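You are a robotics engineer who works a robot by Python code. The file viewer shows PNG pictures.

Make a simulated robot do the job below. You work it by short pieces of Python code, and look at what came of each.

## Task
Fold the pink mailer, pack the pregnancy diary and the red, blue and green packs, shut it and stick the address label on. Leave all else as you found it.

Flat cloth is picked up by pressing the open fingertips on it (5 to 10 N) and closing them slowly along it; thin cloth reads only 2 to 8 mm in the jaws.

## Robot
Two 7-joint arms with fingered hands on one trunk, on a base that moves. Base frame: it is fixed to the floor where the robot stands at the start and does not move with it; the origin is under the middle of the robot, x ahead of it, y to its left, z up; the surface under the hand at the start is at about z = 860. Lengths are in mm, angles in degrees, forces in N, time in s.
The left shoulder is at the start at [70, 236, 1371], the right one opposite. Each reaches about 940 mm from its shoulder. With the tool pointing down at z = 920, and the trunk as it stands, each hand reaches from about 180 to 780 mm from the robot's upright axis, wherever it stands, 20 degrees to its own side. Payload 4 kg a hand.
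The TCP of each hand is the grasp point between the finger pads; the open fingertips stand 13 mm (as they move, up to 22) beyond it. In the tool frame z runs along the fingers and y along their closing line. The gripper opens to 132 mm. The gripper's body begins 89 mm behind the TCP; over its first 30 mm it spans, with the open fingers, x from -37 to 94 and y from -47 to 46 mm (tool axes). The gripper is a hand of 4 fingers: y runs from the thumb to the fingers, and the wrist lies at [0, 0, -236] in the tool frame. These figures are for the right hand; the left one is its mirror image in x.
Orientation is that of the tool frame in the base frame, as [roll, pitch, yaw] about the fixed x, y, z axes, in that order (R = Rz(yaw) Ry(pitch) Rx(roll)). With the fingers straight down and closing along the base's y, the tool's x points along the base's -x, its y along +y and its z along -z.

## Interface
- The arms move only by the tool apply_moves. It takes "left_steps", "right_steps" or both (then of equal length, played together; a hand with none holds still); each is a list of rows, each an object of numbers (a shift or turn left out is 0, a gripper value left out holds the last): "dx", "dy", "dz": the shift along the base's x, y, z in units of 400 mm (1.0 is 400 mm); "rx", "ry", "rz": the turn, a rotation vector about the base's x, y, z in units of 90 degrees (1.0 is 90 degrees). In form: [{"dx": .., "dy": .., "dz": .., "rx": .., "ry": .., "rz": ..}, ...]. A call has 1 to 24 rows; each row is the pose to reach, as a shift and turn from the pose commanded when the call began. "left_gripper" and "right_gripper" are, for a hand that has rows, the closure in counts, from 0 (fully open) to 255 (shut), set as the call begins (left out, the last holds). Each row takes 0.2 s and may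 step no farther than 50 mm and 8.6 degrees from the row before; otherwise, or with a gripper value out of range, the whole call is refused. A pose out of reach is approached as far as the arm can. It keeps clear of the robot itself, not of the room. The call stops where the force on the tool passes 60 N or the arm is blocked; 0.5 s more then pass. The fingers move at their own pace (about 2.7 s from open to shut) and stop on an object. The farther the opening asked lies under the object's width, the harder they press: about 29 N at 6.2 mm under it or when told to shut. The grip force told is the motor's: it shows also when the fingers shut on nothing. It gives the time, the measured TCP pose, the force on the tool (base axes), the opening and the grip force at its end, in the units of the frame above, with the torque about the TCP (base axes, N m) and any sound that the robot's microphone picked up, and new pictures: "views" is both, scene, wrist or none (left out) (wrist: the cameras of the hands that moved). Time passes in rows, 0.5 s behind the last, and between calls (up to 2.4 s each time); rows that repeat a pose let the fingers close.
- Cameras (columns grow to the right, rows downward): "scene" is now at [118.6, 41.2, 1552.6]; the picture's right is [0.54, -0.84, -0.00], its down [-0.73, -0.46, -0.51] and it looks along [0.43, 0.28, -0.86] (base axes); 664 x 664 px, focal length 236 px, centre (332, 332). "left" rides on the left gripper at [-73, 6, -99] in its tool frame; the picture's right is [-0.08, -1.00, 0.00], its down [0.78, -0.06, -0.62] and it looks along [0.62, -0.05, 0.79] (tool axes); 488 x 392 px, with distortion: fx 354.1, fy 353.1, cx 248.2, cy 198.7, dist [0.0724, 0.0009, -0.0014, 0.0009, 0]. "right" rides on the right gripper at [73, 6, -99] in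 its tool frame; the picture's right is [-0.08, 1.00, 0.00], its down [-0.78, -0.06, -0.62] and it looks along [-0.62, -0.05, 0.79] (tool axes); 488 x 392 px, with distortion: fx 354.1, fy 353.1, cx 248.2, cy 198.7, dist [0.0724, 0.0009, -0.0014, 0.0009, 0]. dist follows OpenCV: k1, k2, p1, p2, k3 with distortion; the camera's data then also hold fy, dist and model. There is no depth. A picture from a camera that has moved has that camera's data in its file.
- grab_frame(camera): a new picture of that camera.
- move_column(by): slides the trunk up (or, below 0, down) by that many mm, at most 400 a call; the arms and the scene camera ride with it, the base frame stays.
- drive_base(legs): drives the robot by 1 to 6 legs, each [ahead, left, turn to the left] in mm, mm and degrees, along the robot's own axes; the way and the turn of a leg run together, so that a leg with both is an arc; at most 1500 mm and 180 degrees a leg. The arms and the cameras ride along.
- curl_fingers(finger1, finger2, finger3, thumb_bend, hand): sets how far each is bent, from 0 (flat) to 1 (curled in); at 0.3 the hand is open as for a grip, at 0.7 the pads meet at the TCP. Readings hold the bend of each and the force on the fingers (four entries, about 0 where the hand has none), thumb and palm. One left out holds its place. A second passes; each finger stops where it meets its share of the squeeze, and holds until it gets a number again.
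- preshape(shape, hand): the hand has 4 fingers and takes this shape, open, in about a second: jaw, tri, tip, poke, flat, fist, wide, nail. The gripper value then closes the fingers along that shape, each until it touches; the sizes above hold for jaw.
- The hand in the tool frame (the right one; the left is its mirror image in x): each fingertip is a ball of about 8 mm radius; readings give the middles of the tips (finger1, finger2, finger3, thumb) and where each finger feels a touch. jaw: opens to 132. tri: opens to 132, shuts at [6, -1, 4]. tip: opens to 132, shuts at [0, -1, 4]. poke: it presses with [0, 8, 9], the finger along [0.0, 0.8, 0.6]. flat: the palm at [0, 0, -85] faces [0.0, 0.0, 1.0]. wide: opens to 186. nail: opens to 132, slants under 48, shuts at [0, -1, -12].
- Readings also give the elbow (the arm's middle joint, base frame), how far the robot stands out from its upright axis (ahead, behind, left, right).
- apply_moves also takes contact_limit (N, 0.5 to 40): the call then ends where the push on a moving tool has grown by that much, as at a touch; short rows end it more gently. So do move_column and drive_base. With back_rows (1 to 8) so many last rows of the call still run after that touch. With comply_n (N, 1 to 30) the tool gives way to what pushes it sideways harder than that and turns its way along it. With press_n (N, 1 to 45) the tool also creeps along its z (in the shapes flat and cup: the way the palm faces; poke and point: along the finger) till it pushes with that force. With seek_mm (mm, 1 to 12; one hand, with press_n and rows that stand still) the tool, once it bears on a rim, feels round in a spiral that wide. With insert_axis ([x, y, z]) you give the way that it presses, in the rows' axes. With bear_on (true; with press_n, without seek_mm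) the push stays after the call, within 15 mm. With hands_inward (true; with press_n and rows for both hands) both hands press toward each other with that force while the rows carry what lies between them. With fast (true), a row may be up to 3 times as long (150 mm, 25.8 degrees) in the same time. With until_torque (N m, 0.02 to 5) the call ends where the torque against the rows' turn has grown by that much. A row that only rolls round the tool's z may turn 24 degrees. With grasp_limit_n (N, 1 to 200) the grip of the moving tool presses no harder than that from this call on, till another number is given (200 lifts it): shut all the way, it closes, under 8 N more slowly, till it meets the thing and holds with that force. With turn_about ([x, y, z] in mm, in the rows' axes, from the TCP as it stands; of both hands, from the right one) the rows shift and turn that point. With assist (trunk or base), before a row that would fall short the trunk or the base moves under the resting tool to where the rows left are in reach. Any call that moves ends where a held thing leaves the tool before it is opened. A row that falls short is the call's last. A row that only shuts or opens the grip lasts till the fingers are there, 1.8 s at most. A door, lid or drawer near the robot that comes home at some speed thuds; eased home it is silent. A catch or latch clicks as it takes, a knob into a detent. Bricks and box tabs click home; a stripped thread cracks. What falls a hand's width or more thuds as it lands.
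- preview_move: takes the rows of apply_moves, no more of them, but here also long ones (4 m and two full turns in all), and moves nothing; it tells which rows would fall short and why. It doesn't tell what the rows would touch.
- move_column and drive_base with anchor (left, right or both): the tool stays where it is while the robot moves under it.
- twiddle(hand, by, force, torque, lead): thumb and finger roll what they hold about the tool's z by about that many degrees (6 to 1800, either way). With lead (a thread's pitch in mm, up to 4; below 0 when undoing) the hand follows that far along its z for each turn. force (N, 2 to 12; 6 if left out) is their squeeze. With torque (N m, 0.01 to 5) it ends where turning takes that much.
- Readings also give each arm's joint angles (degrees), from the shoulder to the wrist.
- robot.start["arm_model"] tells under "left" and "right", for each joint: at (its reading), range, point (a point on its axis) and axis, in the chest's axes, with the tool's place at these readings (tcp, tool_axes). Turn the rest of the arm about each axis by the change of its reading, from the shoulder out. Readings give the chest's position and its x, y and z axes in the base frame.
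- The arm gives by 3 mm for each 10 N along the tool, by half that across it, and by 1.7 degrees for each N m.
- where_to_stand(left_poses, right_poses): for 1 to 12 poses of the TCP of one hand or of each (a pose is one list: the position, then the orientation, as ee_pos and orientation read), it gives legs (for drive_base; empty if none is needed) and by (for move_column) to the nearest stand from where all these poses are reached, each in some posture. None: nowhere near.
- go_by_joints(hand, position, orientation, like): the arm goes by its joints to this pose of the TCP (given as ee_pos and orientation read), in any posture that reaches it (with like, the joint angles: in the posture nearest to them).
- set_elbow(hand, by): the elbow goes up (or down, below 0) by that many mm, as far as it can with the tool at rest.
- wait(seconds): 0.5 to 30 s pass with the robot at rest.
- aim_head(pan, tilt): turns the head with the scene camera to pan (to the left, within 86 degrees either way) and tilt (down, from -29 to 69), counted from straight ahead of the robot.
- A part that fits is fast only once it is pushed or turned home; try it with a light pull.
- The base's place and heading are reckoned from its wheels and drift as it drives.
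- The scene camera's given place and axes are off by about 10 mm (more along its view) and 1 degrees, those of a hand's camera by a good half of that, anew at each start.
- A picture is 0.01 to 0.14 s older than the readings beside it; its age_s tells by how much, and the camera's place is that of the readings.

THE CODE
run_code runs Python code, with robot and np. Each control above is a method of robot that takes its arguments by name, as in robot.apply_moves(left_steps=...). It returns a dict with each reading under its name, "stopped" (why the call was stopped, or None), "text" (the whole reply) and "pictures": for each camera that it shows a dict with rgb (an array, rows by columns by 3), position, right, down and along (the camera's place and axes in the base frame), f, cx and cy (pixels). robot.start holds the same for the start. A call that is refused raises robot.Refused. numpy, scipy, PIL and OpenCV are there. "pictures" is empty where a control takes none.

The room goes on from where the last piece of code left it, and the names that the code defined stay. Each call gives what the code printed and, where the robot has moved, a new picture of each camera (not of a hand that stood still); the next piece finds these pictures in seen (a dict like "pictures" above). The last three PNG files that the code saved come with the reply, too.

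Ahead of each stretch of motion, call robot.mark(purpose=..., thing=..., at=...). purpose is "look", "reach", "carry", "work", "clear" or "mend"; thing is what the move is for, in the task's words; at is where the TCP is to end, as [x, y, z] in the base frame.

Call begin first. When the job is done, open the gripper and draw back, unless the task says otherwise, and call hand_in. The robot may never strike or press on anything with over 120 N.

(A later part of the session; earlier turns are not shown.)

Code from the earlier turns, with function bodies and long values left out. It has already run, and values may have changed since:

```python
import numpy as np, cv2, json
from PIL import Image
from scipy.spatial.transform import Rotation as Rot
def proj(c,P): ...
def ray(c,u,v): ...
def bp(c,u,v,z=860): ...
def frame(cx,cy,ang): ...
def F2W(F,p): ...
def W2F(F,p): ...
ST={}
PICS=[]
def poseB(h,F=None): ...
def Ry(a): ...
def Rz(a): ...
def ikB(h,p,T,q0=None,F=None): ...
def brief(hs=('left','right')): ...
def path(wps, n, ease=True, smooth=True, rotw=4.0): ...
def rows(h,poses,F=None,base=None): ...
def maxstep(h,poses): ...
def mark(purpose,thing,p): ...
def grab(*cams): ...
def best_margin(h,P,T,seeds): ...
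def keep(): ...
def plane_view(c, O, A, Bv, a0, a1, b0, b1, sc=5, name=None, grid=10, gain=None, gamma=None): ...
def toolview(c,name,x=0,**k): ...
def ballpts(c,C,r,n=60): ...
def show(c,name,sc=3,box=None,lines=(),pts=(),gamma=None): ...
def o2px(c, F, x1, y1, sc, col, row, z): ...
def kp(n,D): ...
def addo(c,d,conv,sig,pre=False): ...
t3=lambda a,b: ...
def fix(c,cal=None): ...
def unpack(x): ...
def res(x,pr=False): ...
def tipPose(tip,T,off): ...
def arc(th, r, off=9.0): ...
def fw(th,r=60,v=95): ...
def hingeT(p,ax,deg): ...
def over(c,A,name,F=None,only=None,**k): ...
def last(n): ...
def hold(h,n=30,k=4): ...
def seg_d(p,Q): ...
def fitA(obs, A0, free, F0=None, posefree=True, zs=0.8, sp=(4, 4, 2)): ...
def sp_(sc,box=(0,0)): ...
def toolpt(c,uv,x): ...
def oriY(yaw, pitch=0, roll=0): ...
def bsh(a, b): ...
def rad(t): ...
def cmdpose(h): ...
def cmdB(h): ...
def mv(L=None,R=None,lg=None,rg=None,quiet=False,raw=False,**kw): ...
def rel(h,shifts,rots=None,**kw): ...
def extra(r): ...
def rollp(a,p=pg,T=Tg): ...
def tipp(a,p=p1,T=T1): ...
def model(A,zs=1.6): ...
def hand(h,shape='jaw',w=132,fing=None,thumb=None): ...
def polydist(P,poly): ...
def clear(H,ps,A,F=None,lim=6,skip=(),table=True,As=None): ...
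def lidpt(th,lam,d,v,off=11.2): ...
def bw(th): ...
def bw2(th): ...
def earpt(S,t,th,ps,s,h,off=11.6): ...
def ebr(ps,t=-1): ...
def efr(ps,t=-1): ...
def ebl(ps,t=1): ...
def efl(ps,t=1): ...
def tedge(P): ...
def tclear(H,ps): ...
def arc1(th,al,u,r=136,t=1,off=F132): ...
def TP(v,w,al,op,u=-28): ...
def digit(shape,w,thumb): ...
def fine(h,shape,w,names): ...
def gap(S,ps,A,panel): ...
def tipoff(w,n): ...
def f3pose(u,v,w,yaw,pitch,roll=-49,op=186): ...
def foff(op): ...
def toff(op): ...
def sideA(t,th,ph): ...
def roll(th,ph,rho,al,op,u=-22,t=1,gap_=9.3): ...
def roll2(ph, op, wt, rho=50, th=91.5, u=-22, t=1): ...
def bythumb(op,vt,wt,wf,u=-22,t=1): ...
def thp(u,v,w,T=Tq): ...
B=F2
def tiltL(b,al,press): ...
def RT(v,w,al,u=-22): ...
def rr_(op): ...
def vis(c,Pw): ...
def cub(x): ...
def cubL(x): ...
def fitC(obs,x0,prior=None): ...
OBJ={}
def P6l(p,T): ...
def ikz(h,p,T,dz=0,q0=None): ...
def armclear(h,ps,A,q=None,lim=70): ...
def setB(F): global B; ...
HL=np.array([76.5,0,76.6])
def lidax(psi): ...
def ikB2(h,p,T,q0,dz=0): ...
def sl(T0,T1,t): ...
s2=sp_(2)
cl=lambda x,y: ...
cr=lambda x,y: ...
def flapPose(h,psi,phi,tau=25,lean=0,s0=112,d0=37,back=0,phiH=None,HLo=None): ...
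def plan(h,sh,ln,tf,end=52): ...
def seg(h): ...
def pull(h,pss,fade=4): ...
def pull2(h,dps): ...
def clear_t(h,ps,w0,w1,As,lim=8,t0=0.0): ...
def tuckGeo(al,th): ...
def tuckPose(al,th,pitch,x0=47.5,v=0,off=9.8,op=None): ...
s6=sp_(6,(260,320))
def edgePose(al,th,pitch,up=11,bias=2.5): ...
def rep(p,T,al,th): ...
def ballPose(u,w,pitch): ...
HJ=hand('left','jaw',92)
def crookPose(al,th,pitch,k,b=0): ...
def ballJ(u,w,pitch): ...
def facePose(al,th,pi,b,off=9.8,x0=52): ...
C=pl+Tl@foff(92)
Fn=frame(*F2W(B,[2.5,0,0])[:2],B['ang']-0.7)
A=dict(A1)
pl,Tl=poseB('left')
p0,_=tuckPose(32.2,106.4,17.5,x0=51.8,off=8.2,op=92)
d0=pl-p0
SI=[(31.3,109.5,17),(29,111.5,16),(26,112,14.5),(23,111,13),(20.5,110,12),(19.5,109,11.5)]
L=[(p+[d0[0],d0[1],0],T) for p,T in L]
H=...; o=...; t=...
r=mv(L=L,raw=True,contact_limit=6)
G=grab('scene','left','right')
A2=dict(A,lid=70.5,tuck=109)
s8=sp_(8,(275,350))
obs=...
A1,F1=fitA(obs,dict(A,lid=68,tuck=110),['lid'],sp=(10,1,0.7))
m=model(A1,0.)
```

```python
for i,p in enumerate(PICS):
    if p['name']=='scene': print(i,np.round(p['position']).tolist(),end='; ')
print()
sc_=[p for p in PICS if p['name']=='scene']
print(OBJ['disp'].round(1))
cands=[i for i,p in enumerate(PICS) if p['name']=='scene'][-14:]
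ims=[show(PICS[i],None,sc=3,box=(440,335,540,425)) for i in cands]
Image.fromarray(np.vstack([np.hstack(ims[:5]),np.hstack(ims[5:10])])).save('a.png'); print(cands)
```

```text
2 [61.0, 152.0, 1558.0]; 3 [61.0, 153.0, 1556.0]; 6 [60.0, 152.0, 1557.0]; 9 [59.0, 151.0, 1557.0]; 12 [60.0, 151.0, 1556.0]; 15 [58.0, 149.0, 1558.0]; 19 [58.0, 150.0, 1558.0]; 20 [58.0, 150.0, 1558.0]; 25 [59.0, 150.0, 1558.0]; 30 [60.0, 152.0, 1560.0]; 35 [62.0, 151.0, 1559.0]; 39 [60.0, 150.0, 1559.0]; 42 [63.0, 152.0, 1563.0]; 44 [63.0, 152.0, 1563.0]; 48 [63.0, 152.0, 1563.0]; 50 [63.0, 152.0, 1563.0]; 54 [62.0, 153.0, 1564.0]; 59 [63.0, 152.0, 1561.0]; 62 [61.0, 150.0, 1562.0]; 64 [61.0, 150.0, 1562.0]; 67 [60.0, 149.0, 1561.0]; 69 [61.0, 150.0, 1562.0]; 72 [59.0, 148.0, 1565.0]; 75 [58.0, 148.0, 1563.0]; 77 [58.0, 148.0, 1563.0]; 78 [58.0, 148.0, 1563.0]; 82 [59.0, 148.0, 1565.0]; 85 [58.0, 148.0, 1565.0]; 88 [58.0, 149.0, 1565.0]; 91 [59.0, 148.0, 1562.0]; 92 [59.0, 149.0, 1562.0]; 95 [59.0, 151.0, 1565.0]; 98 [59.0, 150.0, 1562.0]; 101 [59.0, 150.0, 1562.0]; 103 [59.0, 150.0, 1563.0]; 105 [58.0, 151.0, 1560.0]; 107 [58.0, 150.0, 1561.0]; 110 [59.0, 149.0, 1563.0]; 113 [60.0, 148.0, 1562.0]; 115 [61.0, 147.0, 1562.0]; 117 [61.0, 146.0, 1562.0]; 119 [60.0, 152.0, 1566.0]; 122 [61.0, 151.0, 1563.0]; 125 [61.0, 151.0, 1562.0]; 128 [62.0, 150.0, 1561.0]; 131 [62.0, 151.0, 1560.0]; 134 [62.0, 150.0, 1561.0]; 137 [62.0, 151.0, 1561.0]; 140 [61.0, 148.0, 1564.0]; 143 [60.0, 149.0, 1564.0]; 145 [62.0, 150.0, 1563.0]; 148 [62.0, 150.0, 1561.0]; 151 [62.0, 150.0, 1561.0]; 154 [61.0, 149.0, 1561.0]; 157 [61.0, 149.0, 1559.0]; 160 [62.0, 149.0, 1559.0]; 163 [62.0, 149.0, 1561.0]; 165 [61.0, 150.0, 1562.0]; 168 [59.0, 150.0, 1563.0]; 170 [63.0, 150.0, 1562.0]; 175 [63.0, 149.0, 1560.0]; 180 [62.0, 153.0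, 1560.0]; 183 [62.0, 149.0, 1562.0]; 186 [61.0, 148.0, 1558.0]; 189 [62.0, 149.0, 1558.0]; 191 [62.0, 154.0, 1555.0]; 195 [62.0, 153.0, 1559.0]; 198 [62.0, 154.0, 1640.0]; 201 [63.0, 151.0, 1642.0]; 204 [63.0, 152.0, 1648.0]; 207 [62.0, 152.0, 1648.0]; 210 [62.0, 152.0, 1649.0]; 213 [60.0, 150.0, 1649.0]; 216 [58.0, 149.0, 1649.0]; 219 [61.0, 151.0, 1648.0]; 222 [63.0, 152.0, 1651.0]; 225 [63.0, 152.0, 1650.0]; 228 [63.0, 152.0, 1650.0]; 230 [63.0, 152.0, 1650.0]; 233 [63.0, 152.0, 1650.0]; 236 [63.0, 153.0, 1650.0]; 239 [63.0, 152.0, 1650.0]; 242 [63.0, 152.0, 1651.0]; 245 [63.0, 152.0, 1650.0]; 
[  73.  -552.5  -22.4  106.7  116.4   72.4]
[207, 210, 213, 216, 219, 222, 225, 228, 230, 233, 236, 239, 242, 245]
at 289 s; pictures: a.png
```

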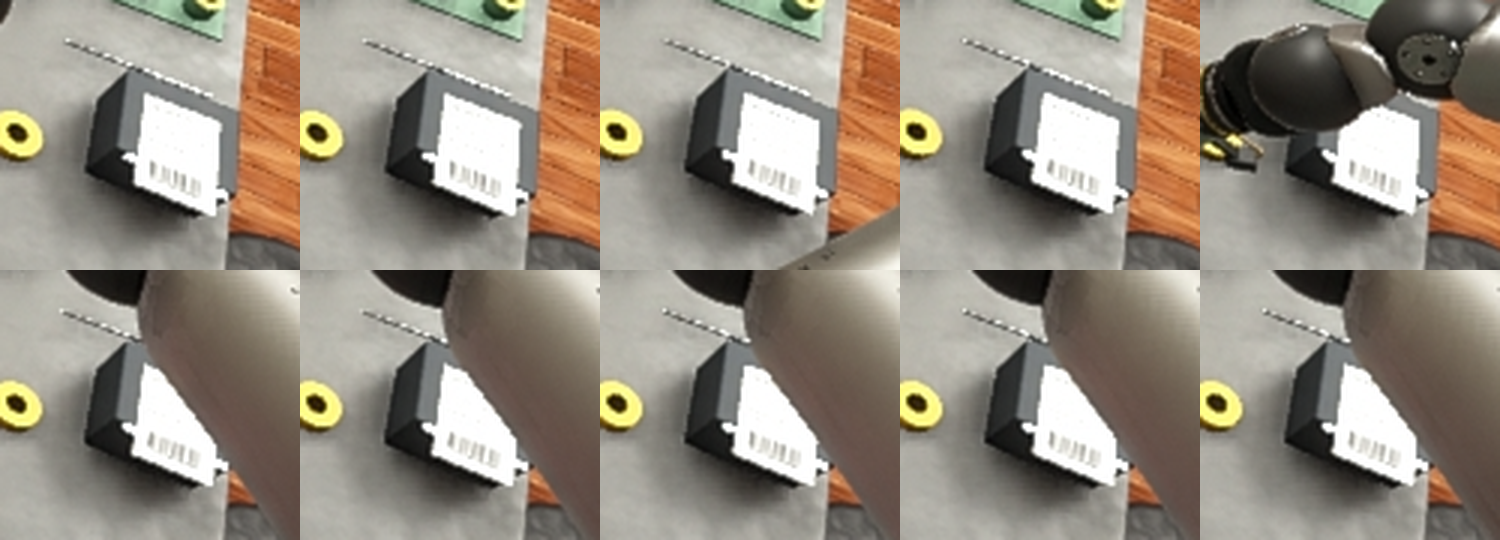

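```python
x=OBJ['disp']; Cd=F2W(B,np.array([x[0]-40,x[1]+15,73.]))
res=[]
for i,p in enumerate(PICS):
    if p['name']=='scene': continue
    c=fix(p); d=(Cd-c['position'])@c['along']
    if d>30:
        uv=proj(c,Cd)
        if -20<uv[0]<508 and -20<uv[1]<412: res.append((round(float(np.linalg.norm(Cd-c['position']))),i,p['name'],uv.round().tolist()))
res.sort(); print(res[:25])
def crop(i,half=70,sc=3):
    p=PICS[i]; c=fix(p); uv=proj(c,Cd); d=np.linalg.norm(Cd-c['position']); h=int(np.clip(354*130/d,50,190))
    im=np.pad(np.asarray(p['rgb']).astype(np.uint8),((300,300),(300,300),(0,0))); x0,y0=int(uv[0])+300,int(uv[1])+300
    o=np.array(Image.fromarray(im[y0-h:y0+h,x0-h:x0+h]).resize((400,400),Image.LANCZOS)); cv2.putText(o,str(i),(5,25),0,0.9,(0,255,0),2); return o
ims=[crop(r_[1]) for r_ in res[:12]]
while len(ims)<12: ims.append(np.zeros((400,400,3),np.uint8))
Image.fromarray(np.vstack([np.hstack(ims[i:i+4]) for i in(0,4,8)])).save('a.png')
```

```text
[(668, 240, 'left', [252.0, 410.0]), (728, 55, 'left', [267.0, 348.0]), (832, 205, 'left', [212.0, 288.0]), (857, 96, 'left', [226.0, 291.0]), (871, 220, 'left', [177.0, 280.0])]
at 289 s; pictures: a.png
```

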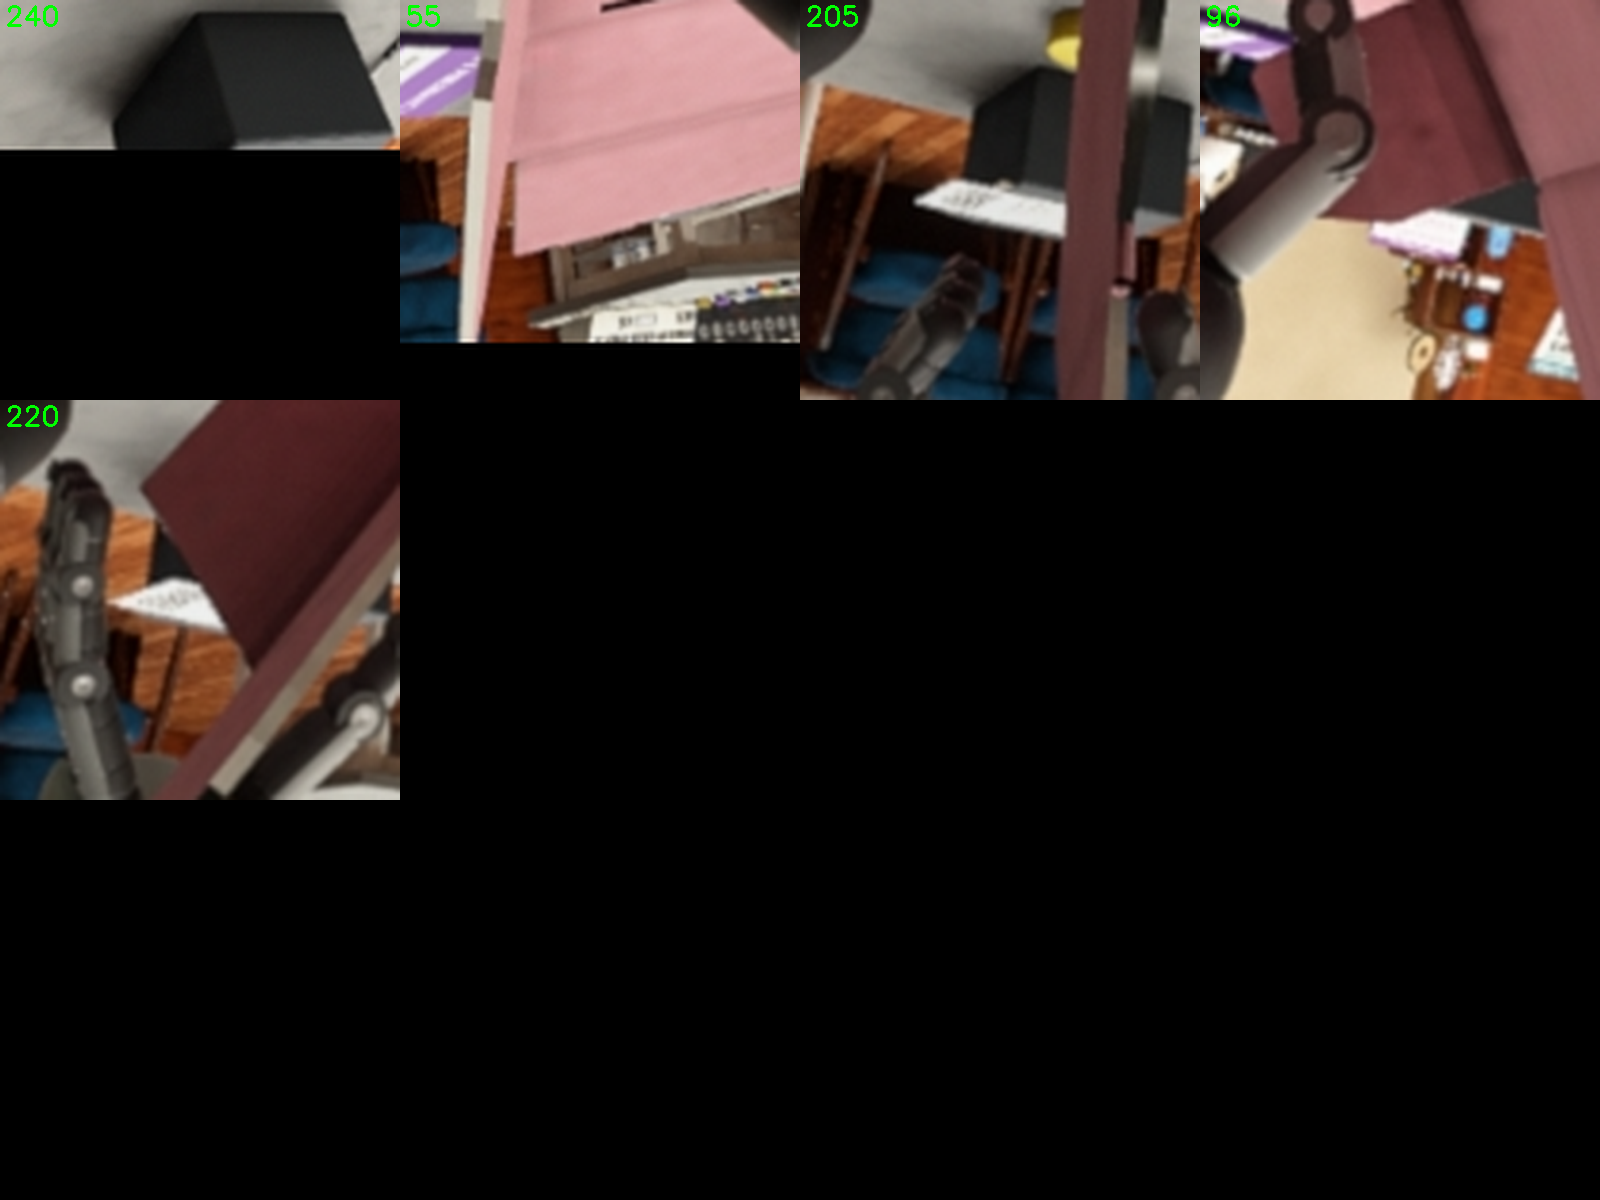

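```python
a=show(PICS[220],None,sc=9,box=(285,245,400,360))[::-1,::-1]
Image.fromarray(np.ascontiguousarray(a)).save('a.png')
for i in(212,215,218): print(i,PICS[i]['name'])
b=show(PICS[215],None,sc=8,box=(0,125,130,235))[::-1,::-1]; c=show(PICS[212],None,sc=8,box=(70,230,200,340))[::-1,::-1]
Image.fromarray(np.ascontiguousarray(np.hstack([b,c]))).save('b.png')
d=show(PICS[216],None,sc=14,box=(462,350,526,412),gamma=1.0); e=show(PICS[205],None,sc=10,box=(180,245,275,305))
Image.fromarray(np.hstack([d,np.pad(e,((0,d.shape[0]-e.shape[0]),(0,0),(0,0)))])).save('c.png')
```

```text
212 right
215 right
218 right
at 289 s; pictures: a.png, c.png
```

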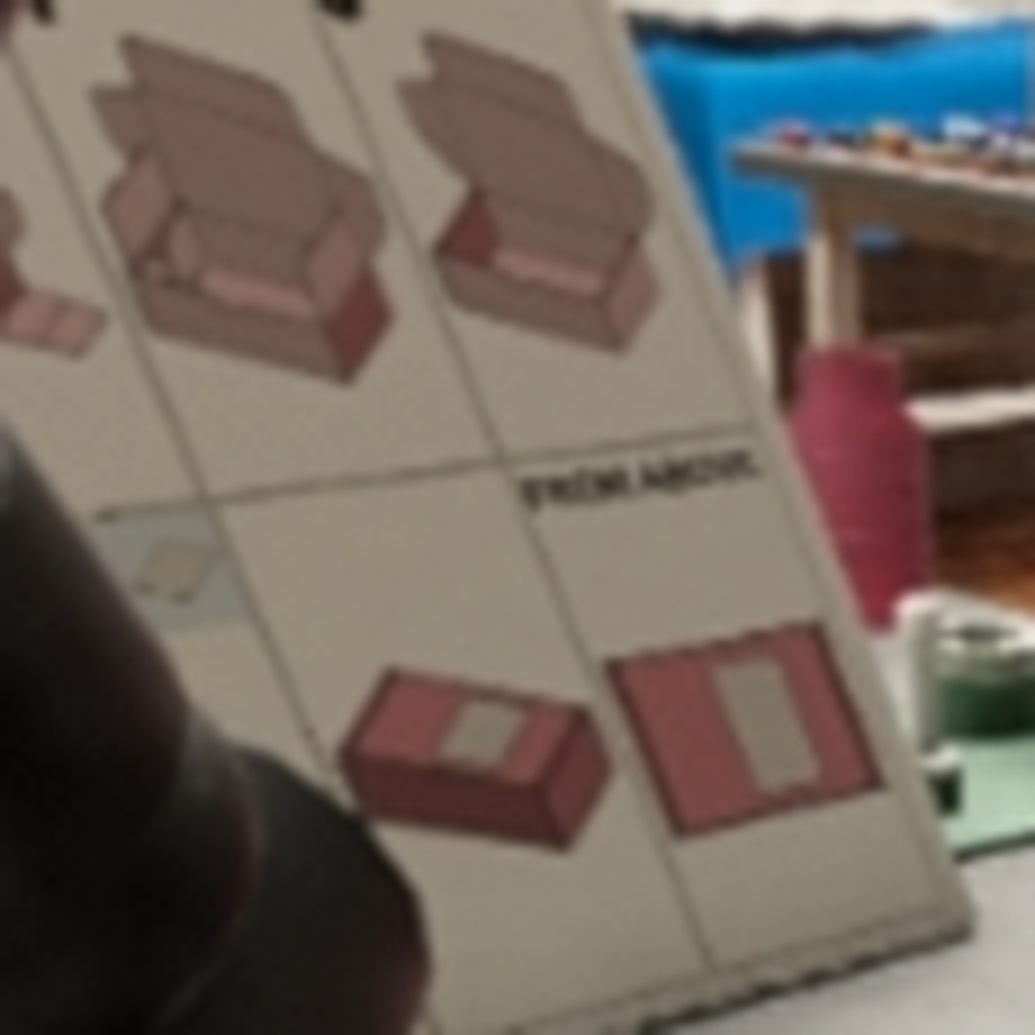

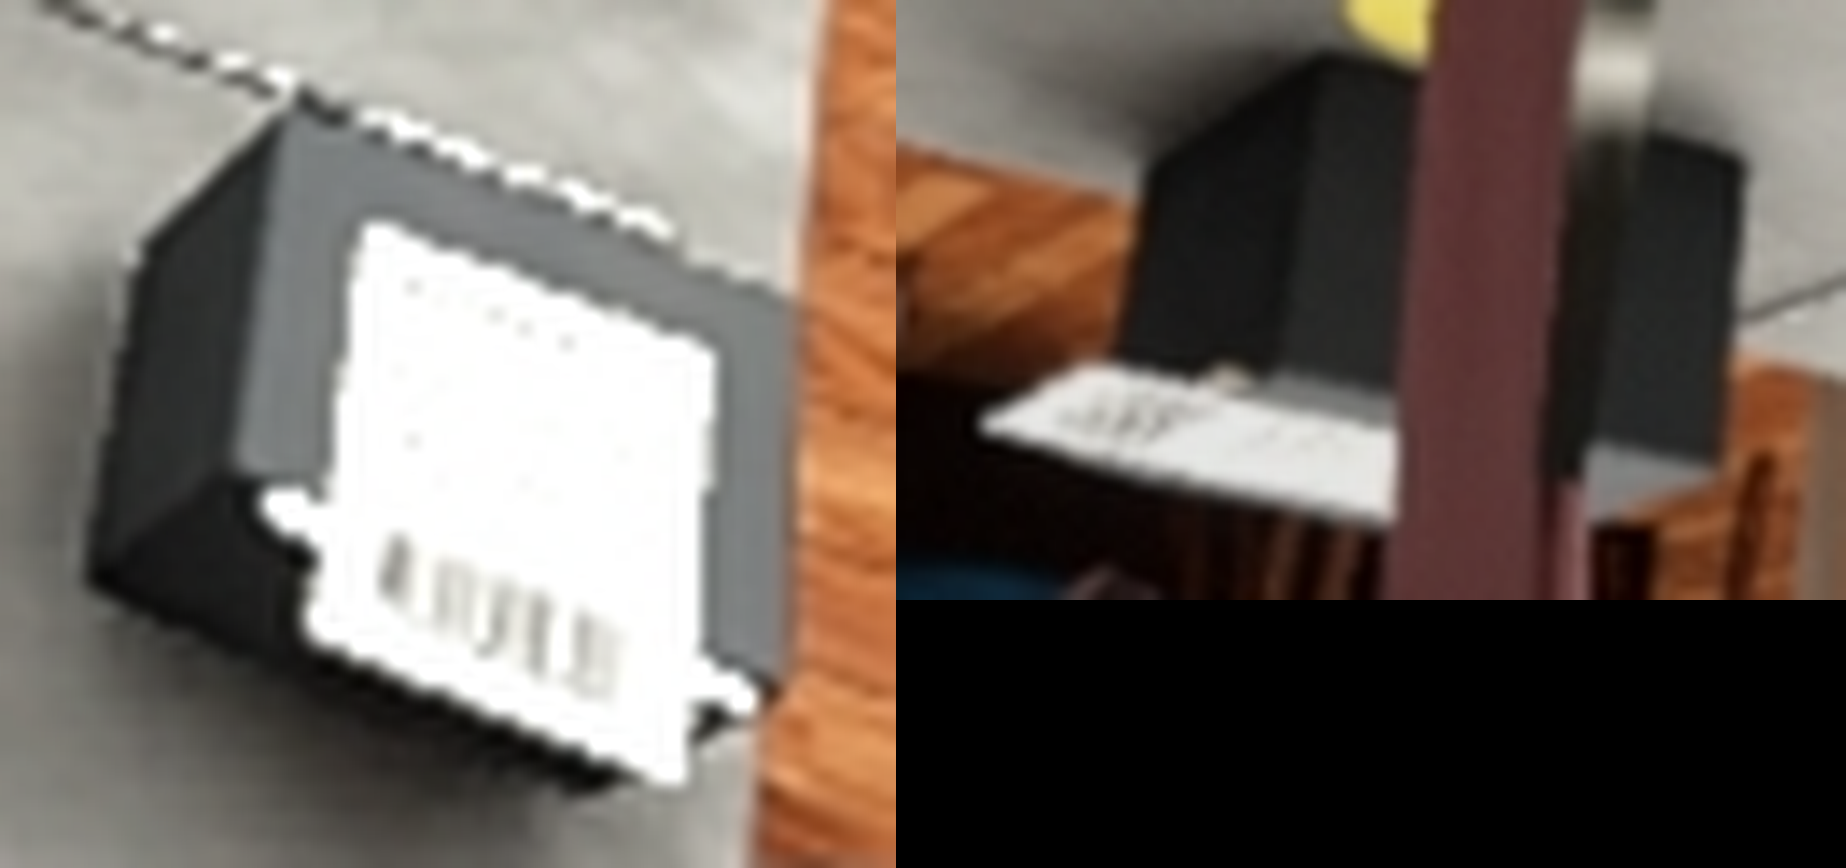

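```python
Hm=cv2.getPerspectiveTransform(np.float32([[610,662],[820,625],[883,785],[678,835]]),np.float32([[122,78],[-122,78],[-122,-78],[122,-78]]))
print(cv2.perspectiveTransform(np.float32([[[712,667],[775,655],[820,778],[765,795]]]),Hm).round())
def tri(obs):
    Am=np.zeros((3,3)); b=np.zeros(3)
    for c,uv in obs:
        cc=fix(c); d=ray(cc,*uv); M=np.eye(3)-np.outer(d,d); Am+=M; b+=M@cc['position']
    P=np.linalg.solve(Am,b); return W2F(B,P).round(1),[np.round(proj(fix(c),P)-uv,1).tolist() for c,uv in obs]
sS=sp_(14,(462,350)); sL=lambda a,b:sp_(10,(180,245))(a-896,b)
print('near-left',tri([(PICS[216],sS(303,630)),(PICS[205],sL(1085,362))]))
print('near-right',tri([(PICS[216],sS(682,790)),(PICS[205],sL(975,430))]))
print('bar-left',tri([(PICS[216],sS(268,500)),(PICS[205],sL(1232,374))]))
print('body top near-left',tri([(PICS[216],sS(232,468)),(PICS[205],sL(1278,372))]))
print('body top far-left',tri([(PICS[216],sS(290,100)),(PICS[205],sL(1722,465))]))
print('body bottom near-left',tri([(PICS[216],sS(88,575)),(PICS[205],sL(1322,55))]))
for z in(73,):
    for nm,uv in(('FL',(365,218)),('FR',(718,350)),('NR',(682,790)),('NL',(303,630)),('barL',(268,500)),('barR',(752,705))): print(nm,W2F(B,bp(fix(PICS[216]),*sS(*uv),861+z)).round(1))
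print(W2F(B,bp(fix(PICS[216]),*sp_(3,(440,335))(18,135),861+18)).round())
```

```text
[[[ 18.  58.]
  [-57.  58.]
  [-53. -59.]
  [ 15. -62.]]]
near-left (array([   6.5, -480.8,   74.6]), [[-0.0, 0.1], [0.1, 0.2]])
near-right (array([ -24. , -552.4,   75.6]), [[0.0, -0.1], [-0.1, -0.0]])
bar-left (array([  37.8, -482.8,   73.2]), [[-0.0, 0.3], [0.3, 0.3]])
body top near-left (array([  46.8, -477.9,   72.2]), [[0.0, -0.1], [-0.1, -0.0]])
body top far-left (array([ 146.3, -520.7,   71.6]), [[-0.0, 0.4], [0.5, 0.5]])
body bottom near-left (array([  47.2, -477.7,    2.7]), [[-0.1, 0.3], [0.4, 0.4]])
FL [ 115.  -528.8   73. ]
FR [  85.5 -601.9   73. ]
NR [ -23.1 -554.3   73. ]
NL [   7.7 -482.1   73. ]
barL [  38.8 -483.4   73. ]
barR [  -2.5 -577.    73. ]
[  77. -402.   18.]
at 289 s; pictures: none, as the robot has not moved
```

```python
LAB=dict(n=np.array([-8,-517.5,74.]),ang=-23.5)
def labFrame(n,ang,tilt=0):
    R=Rz(ang)@Ry(tilt); return np.array(n,float),R   # columns: along, left, up ; tilt>0: far end down
def pinchPose(LF,along,lat,delta,pitch,fingers_up,off=np.array([0,-1,4.5]),back=0):
    n,R=LF; P=n+R@[along,lat,0]; Rr=R@Rz(delta)@Ry(pitch); z=Rr[:,0]; y=Rr[:,2]*(1 if fingers_up else -1)
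    T=np.c_[np.cross(y,z),y,z]; return P-T@off-back*z,T
print(Ry(10)@[1,0,0])
def lidFrame(tilt,vc=-20,gap=0):
    far=np.array([59.,vc,78.6+gap]); R=Ry(tilt); return far-R@[118,0,0],R
pr,Tr=poseB('right')
for fu in(False,True):
  for dl in(0,20,35,50):
    LF=labFrame(LAB['n'],LAB['ang']); lat=0 if dl<25 else -22
    g=pinchPose(LF,12,lat,dl,8,fu); pre=pinchPose(LF,12,lat,dl,8,fu,back=50)
    up=(g[0]+[-30,20,60],g[1]); pl_=pinchPose(lidFrame(20),12,lat,dl,8,fu); ov=(pl_[0]+[0,-40,40],pl_[1])
    w1=(np.array([170,-200,150.]),Tr); w2=(np.array([20,-400,200.]),sl(Tr,pre[1],0.5))
    mid=((up[0]+ov[0])/2+[0,0,20],sl(up[1],ov[1],.5))
    t=robot.preview_move(right_steps=rows('right',[w1,w2,pre,g,up,mid,ov,pl_]))['text']
    print('fingers up' if fu else 'thumb up',dl,t.split('right fingertips')[0][:330].replace('\n',' | '))
```

```text
[ 0.98480775  0.         -0.17364818]
thumb up 0 right hand would fall short: row 7, 8 (row 7: joint 5, 7 at its end (1 is at the shoulder); short by 175.0 mm and 12.0 degrees; another posture of the arm reaches the last pose; with assist the robot looks for a place from which the rows are in reach) | 
thumb up 20 every row is in reach | 
thumb up 35 every row is in reach | 
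thumb up 50 every row is in reach | 
fingers up 0 right hand would fall short: row 3, 4, 5, 6 (row 3: joint 3, 5 at its end (1 is at the shoulder); short by 160.0 mm and 82.0 degrees; another posture of the arm reaches the last pose; with assist the robot looks for a place from which the rows are in reach) | 
fingers up 20 every row is in reach | 
fingers up 35 every row is in reach | 
fingers up 50 every row is in reach |
at 289 s; pictures: scene
```

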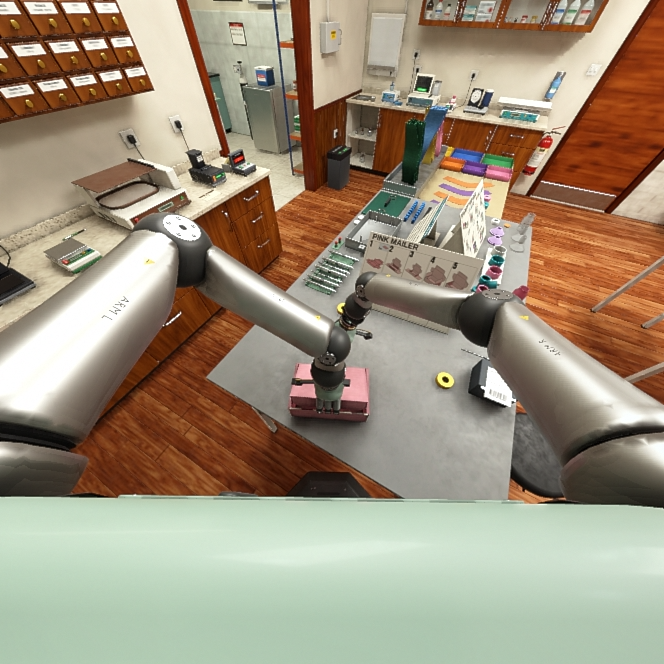

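```python
def trace(h,wps,q0=None,start=None):
    q=np.array(q0 if q0 is not None else ST[h+'_joint angles'],float); cur=start or poseB(h); out=[]; tot=0; E=0
    for w in wps:
        n=int(max(np.linalg.norm(w[0]-cur[0])/25,np.degrees(Rot.from_matrix(w[1]@cur[1].T).magnitude())/6,1))+1
        for p,T in path([cur,w],n,ease=False):
            q2,e1,e2=ikB(h,p,T,q); tot+=np.abs(q2-q).sum(); q=q2; E=max(E,e1)
        out.append(q.round().astype(int).tolist()); cur=w
    return out,round(tot),round(E)
for fu in(False,True):
  for dl in(15,25,40):
    LF=labFrame(LAB['n'],LAB['ang']); lat=0 if dl<30 else -18
    g=pinchPose(LF,13,lat,dl,8,fu); pre=pinchPose(LF,13,lat,dl,8,fu,back=50)
    up=(g[0]+[-30,20,60],g[1]); pl_=pinchPose(lidFrame(20),13,lat,dl,8,fu); ov=(pl_[0]+[0,-40,40],pl_[1])
    w1=(np.array([170,-200,150.]),Tr); w2=(np.array([20,-400,200.]),sl(Tr,pre[1],0.5))
    o,tot,E=trace('right',[w1,w2,pre,g,up,ov,pl_])
    print('fingers up' if fu else 'thumb up',dl,'turn',round(np.degrees(Rot.from_matrix(pre[1]@Tr.T).magnitude())),'grip',o[3],'place',o[-1],tot,E)
```

```text
thumb up 15 turn 85 grip [-10, 57, -68, 75, 74, -5, -107] place [9, 27, -94, 111, 75, -33, -165] 1076 0
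thumb up 25 turn 83 grip [-6, 59, -75, 68, 75, 3, -100] place [3, 36, -83, 114, 53, -26, -156] 1023 0
thumb up 40 turn 82 grip [-6, 57, -71, 50, 75, 25, -87] place [8, 49, -82, 115, 33, -14, -140] 1114 0
fingers up 15 turn 176 grip [-10, 57, -68, 75, 74, -5, 73] place [-4, 26, -77, 112, 63, -27, 10] 981 0
fingers up 25 turn 169 grip [-7, 59, -74, 69, 74, 3, 80] place [3, 36, -83, 115, 53, -26, 23] 982 0
fingers up 40 turn 157 grip [-7, 57, -71, 51, 75, 25, 92] place [8, 49, -81, 116, 32, -14, 40] 1052 0
at 289 s; pictures: none, as the robot has not moved
```

```python
A=dict(A,lid=67,tuck=102)
pl,Tl=poseB('left'); C=pl+Tl@foff(92); print(C.round(1))
def bj(u,w,pi,v=-1): return tipPose([u,v,w],oriY(180,-pi,0),foff(92))
L=[bj(-75,C[2]+2.5,11.5,C[1]),bj(-81,C[2]+6.5,11.5,C[1]),bj(-86,C[2]+22,12),bj(-85,128,12),bj(-76,148,11),bj(-61,153,10),bj(-50,149,9.5),bj(-46,144,9)]
print(maxstep('left',L)); clear(HJ,L,A,lim=5)
mark('work','lid of the pink mailer',L[-1][0])
r=mv(L=L,raw=True); print(r.get('heard')); brief(['right'])
G=grab('scene','left','right')
show(G['scene'],'s.png',sc=8,box=(275,350,385,440),gamma=0.7)
over(G['left'],A,'l.png',sc=2,only=('F','lid','tuck','R','dR'),gamma=0.7)
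```

```text
[-71.2  -2.8  82.8]
(np.float64(23.223687317480078), np.float64(1.0000000000000016))
0 [-23.0, -3.0, 101.0] ['F:f1tip 1', 'lid:thtip -0', 'tuck:f1tip -6']
1 [-29.0, -3.0, 105.0] ['lid:thtip 1', 'tuck:f1tip 1']
2 [-34.0, -1.0, 121.0] []
3 [-33.0, -1.0, 144.0] []
4 [-24.0, -1.0, 163.0] []
5 [-9.0, -1.0, 167.0] []
6 [2.0, -1.0, 163.0] []
7 [7.0, -1.0, 157.0] ['lid:f2tip 4']
   > left_touch: [[-22.8, 52.0, 6.8], [0.1, 52.1, 7.2], [22.5, 52.5, 7.2], -]
   > right_touch: [[21.4, 80.8, 5.3], [-2.1, 79.7, 3.6], [-26.4, 79.3, 4.7], -]
t 291.3 stopped None
left p [  1.9  -0.4 159.5] z [ 0.146 -0.008 -0.989] y [-0.989  0.004 -0.146] F [-8.  -1.1  6.1] M [-0.05  0.39  0.03] w 96.2 gf 0.1 jaw ff [3.1, 3.5, 2.9, 0.1, 0.0, 0.0]
    tips [[-54.4, 22.8, 147.4], [-53.5, -1.0, 146.3], [-54.3, -23.8, 146.0], [57.6, -0.3, 164.2]] q [96.6, 4.8, -122.4, 107.4, -58.1, -11.3, 6.2]
None
t 291.3 stopped None
right p [159.7   0.2  61.5] z [-0.001  0.282 -0.959] y [-1.    -0.011 -0.002] F [ 6.8 -0.4  1. ] M [ 0.01  0.07 -0.01] w 131.1 gf 0.1 jaw ff [1.4, 1.5, 3.2, 0.1, 0.0, 0.0]
    tips [[87.6, -20.6, 49.1], [88.1, 1.5, 56.2], [87.2, 22.6, 62.4], [236.5, 1.6, 57.5]] q [69.0, 11.6, -98.5, 57.2, -55.9, 0.4, -43.1]
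at 292 s; pictures: scene, left, s.png, l.png
```

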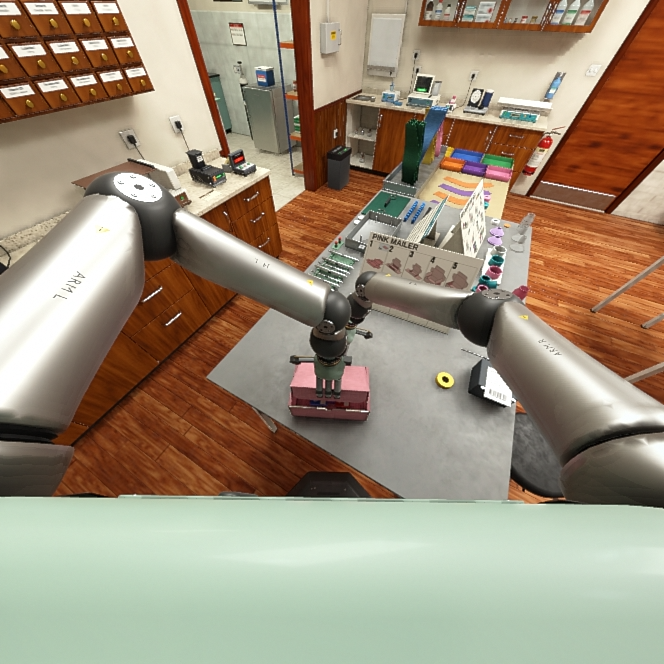

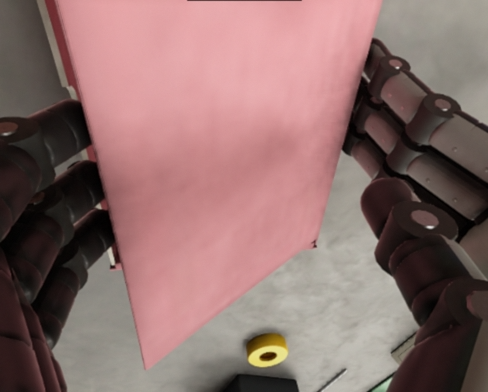

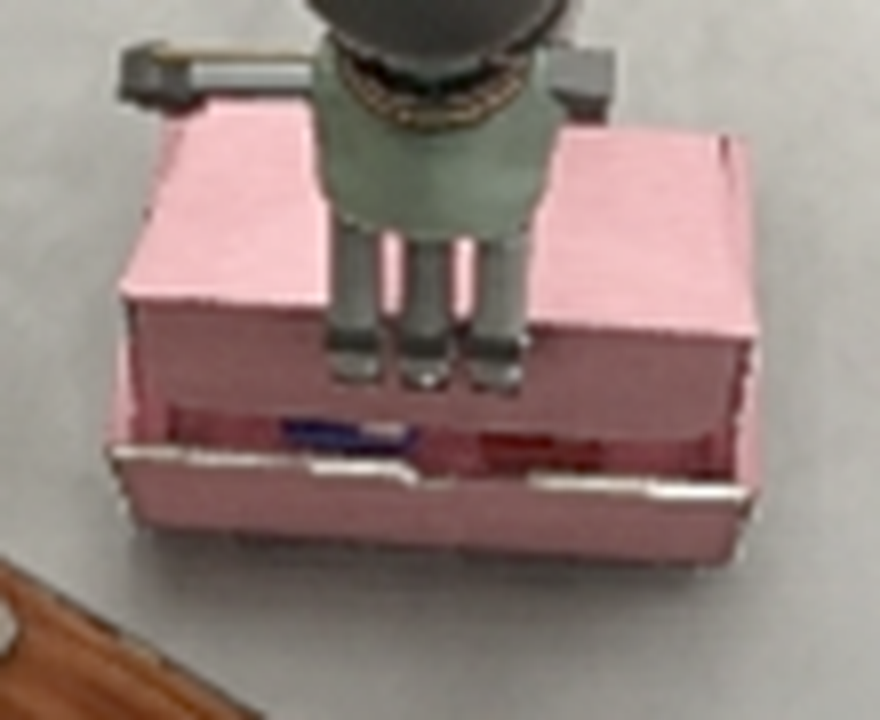

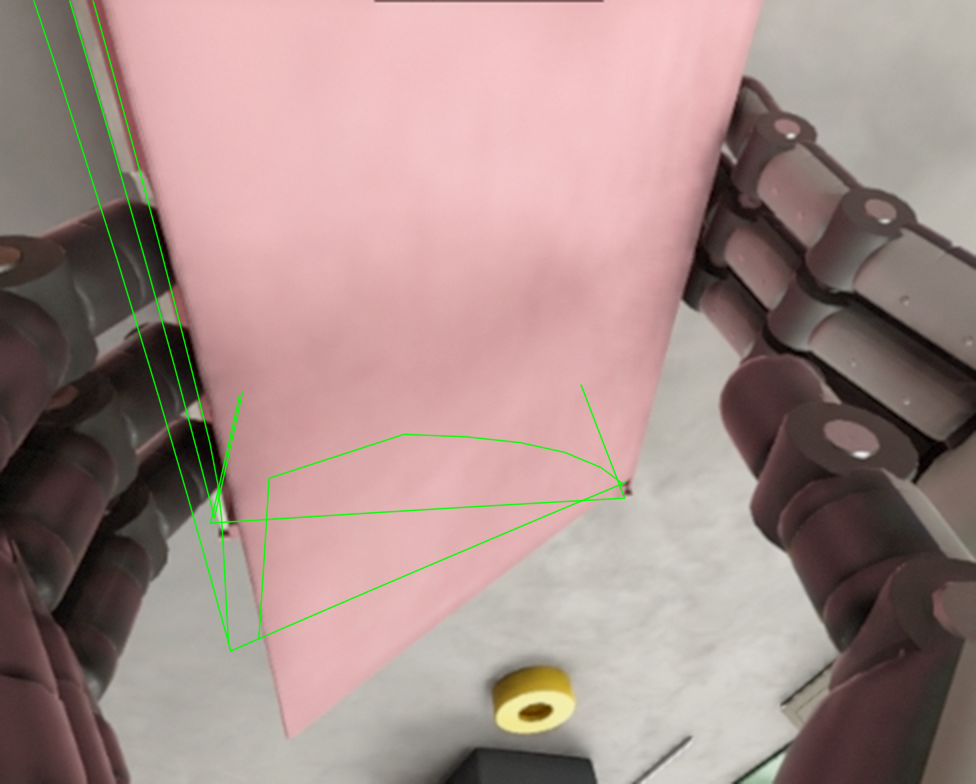

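```python
pl,Tl=poseB('left'); print('contact',(pl+Tl@np.array([0,52.2,7.1])).round(1),ST['left_fingertips'])
obs=[(G['left'],'lid',2,s2(289,737),0.5),(G['left'],'lid',(1,2),s2(103,20),1.0),(G['left'],'lid',(1,2),s2(215,420),1.0),(G['left'],'lid',(2,3),s2(480,583),0.),
     (G['left'],'lid',3,s2(627,486),0.8),(G['left'],'F',(1,2),s2(76,20),1.6),(G['left'],'F',(1,2),s2(118,150),1.6),(G['left'],'F',1,s2(222,530),1.0),
     (G['scene'],'lid',(1,2),s8(640,330),0.),(G['scene'],'lid',(1,2),s8(220,299),0.),(G['scene'],'F',1,s8(752,493),1.2),(G['scene'],'F',2,s8(112,452),1.2),
     (G['scene'],'tuck',(3,4),s8(600,441),0.),(G['scene'],'tuck',(3,4),s8(330,421),0.),(G['scene'],'base',(0,1),s8(400,546),0.)]
A1,F1=fitA(obs,dict(A,lid=53,tuck=120,tx=0,ty=0,tz=0),['lid','tuck','ty','tz'],sp=(10,1,0.7))
m=model(A1,0.); print('tip',m['tuck'][3].round(1),'hinge',m['tuck'][0].round(1),'F',m['F'][1].round(1),'base',m['base'][[0,2]].round(1))
over(G['scene'],A1,'s.png',F=F1,sc=8,box=(275,350,385,440),only=('F','lid','tuck','base'),gamma=0.7)
over(G['right'],A1,'r.png',F=F1,sc=2,only=('B','L','lid','base'),gamma=0.7)
```

```text
contact [-48.7  -0.2 144.9] [[-23.0, 57.6, 3.6], [0.8, 56.8, 5.0], [23.6, 57.5, 5.3], [-0.3, -55.8, 3.5]]
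pose [-0.5 -0.3  0.4] {'lid': np.float64(57.9), 'tuck': np.float64(111.8), 'ty': np.float64(2.4), 'tz': np.float64(3.0)} res [-0.6 -0.3  1.2 -0.9 -3.8  2.8 -1.5 -0.3  0.7 -0.6  0.5  0.3 -0.7 -0.5
  1.7  0.3  1.3  0.3 -0.3 -1. ]
tip [-59.9  88.   95.9] hinge [-45.2 106.5 161.3] F [ -74.9 -118.6   81.6] base [[ -76.4 -120.5    6.2]
 [  76.4  120.5   -0.2]]
at 292 s; pictures: s.png, r.png
```

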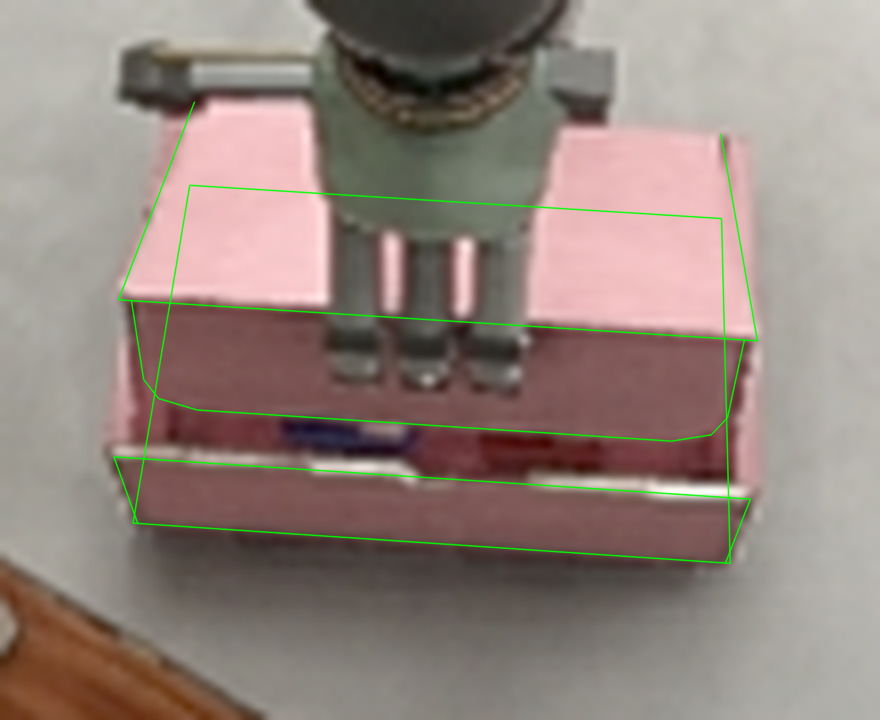

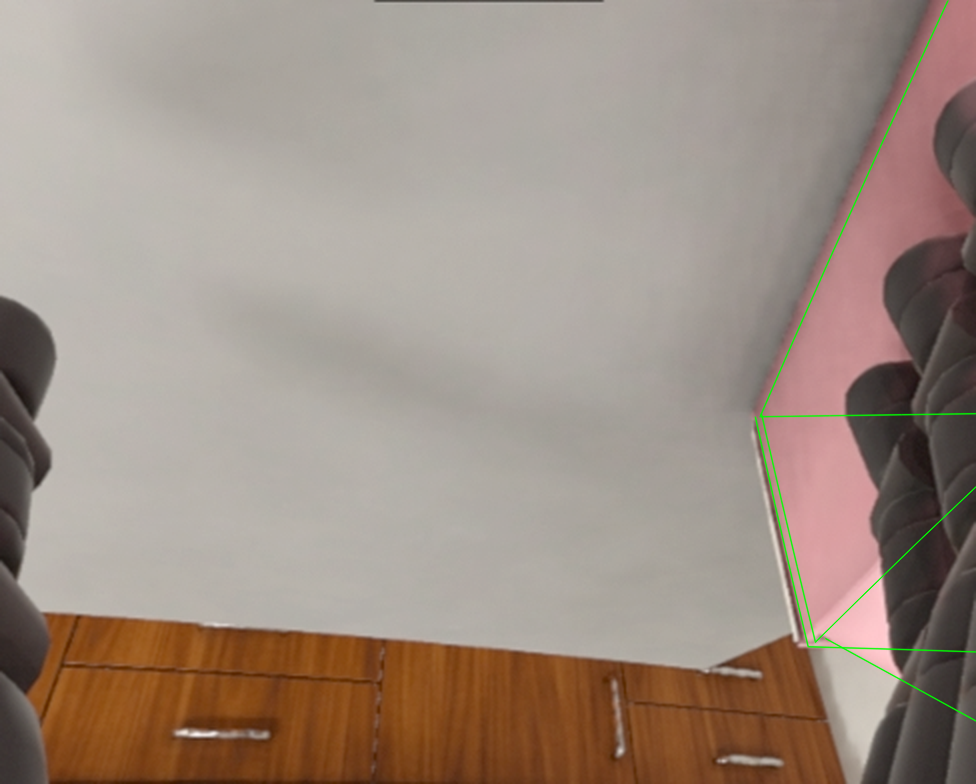

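```python
pl,Tl=poseB('left'); C=pl+Tl@foff(92); Hh=np.array([79,0,76.6]); print(C.round(1),(cmdB('left')[0]-pl).round(1))
L=[]
for d in(1.5,4.5,8,11.5,15,18.5,21,22.5):
    Cn=Hh+Ry(-d)@(C-Hh); L.append(tipPose(Cn,Ry(-d*0.55)@Tl,foff(92)))
print([(p+T@foff(92)).round(1).tolist() for p,T in L][-1])
mark('mend','tuck flap of the pink mailer',L[-1][0])
r=mv(L=L,raw=True,contact_limit=7); print(r.get('heard')); brief(['right'])
print(L[-1][0].round(1))
G=grab('scene','left','right')
show(G['scene'],'s.png',sc=8,box=(275,350,385,440),gamma=0.7)
over(G['left'],dict(A,lid=78,tuck=110),'l.png',sc=2,only=('F','lid','tuck','R','dR'),gamma=0.7)
```

```text
[-50.8  -0.2 146.8] [ 1.8  0.2 -2.5]
[-67.8, -0.2, 91.8]
   > left_touch: [[-23.2, 47.4, 7.9], [0.9, 48.0, 7.6], [23.1, 47.7, 7.1], -]
   > right_touch: [-, [0.0, 82.4, 4.9], [-22.8, 82.3, 5.2], -]
t 294.7 stopped None
left p [-14.5   0.4 113.7] z [ 0.367  0.001 -0.93 ] y [-0.93  -0.002 -0.367] F [-2.  -1.1  0.7] M [0.01 0.07 0.05] w 91.8 gf 0.1 jaw ff [1.0, 0.5, 0.5, 0.0, 0.1, 0.0]
    tips [[-62.7, 23.8, 89.0], [-63.0, 0.6, 89.1], [-63.1, -23.1, 89.2], [38.7, 0.8, 130.9]] q [90.0, -1.3, -128.8, 110.8, -59.4, -33.8, 17.1]
None
t 294.7 stopped None
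right p [ 1.591e+02 -1.000e-01  6.140e+01] z [-0.002  0.282 -0.959] y [-1.    -0.008  0.   ] F [ 2.8 -0.   1.2] M [ 0.02  0.07 -0.04] w 131.8 gf 0.1 jaw ff [0.2, 0.9, 1.7, 0.0, 0.0, 0.1]
    tips [[84.7, -21.2, 50.5], [84.8, 0.6, 56.5], [83.5, 23.4, 63.0], [235.9, 1.1, 57.3]] q [68.9, 11.8, -98.4, 57.6, -55.9, 0.2, -42.9]
[-19.   -0.4 115.5]
at 295 s; pictures: scene, left, s.png, l.png
```

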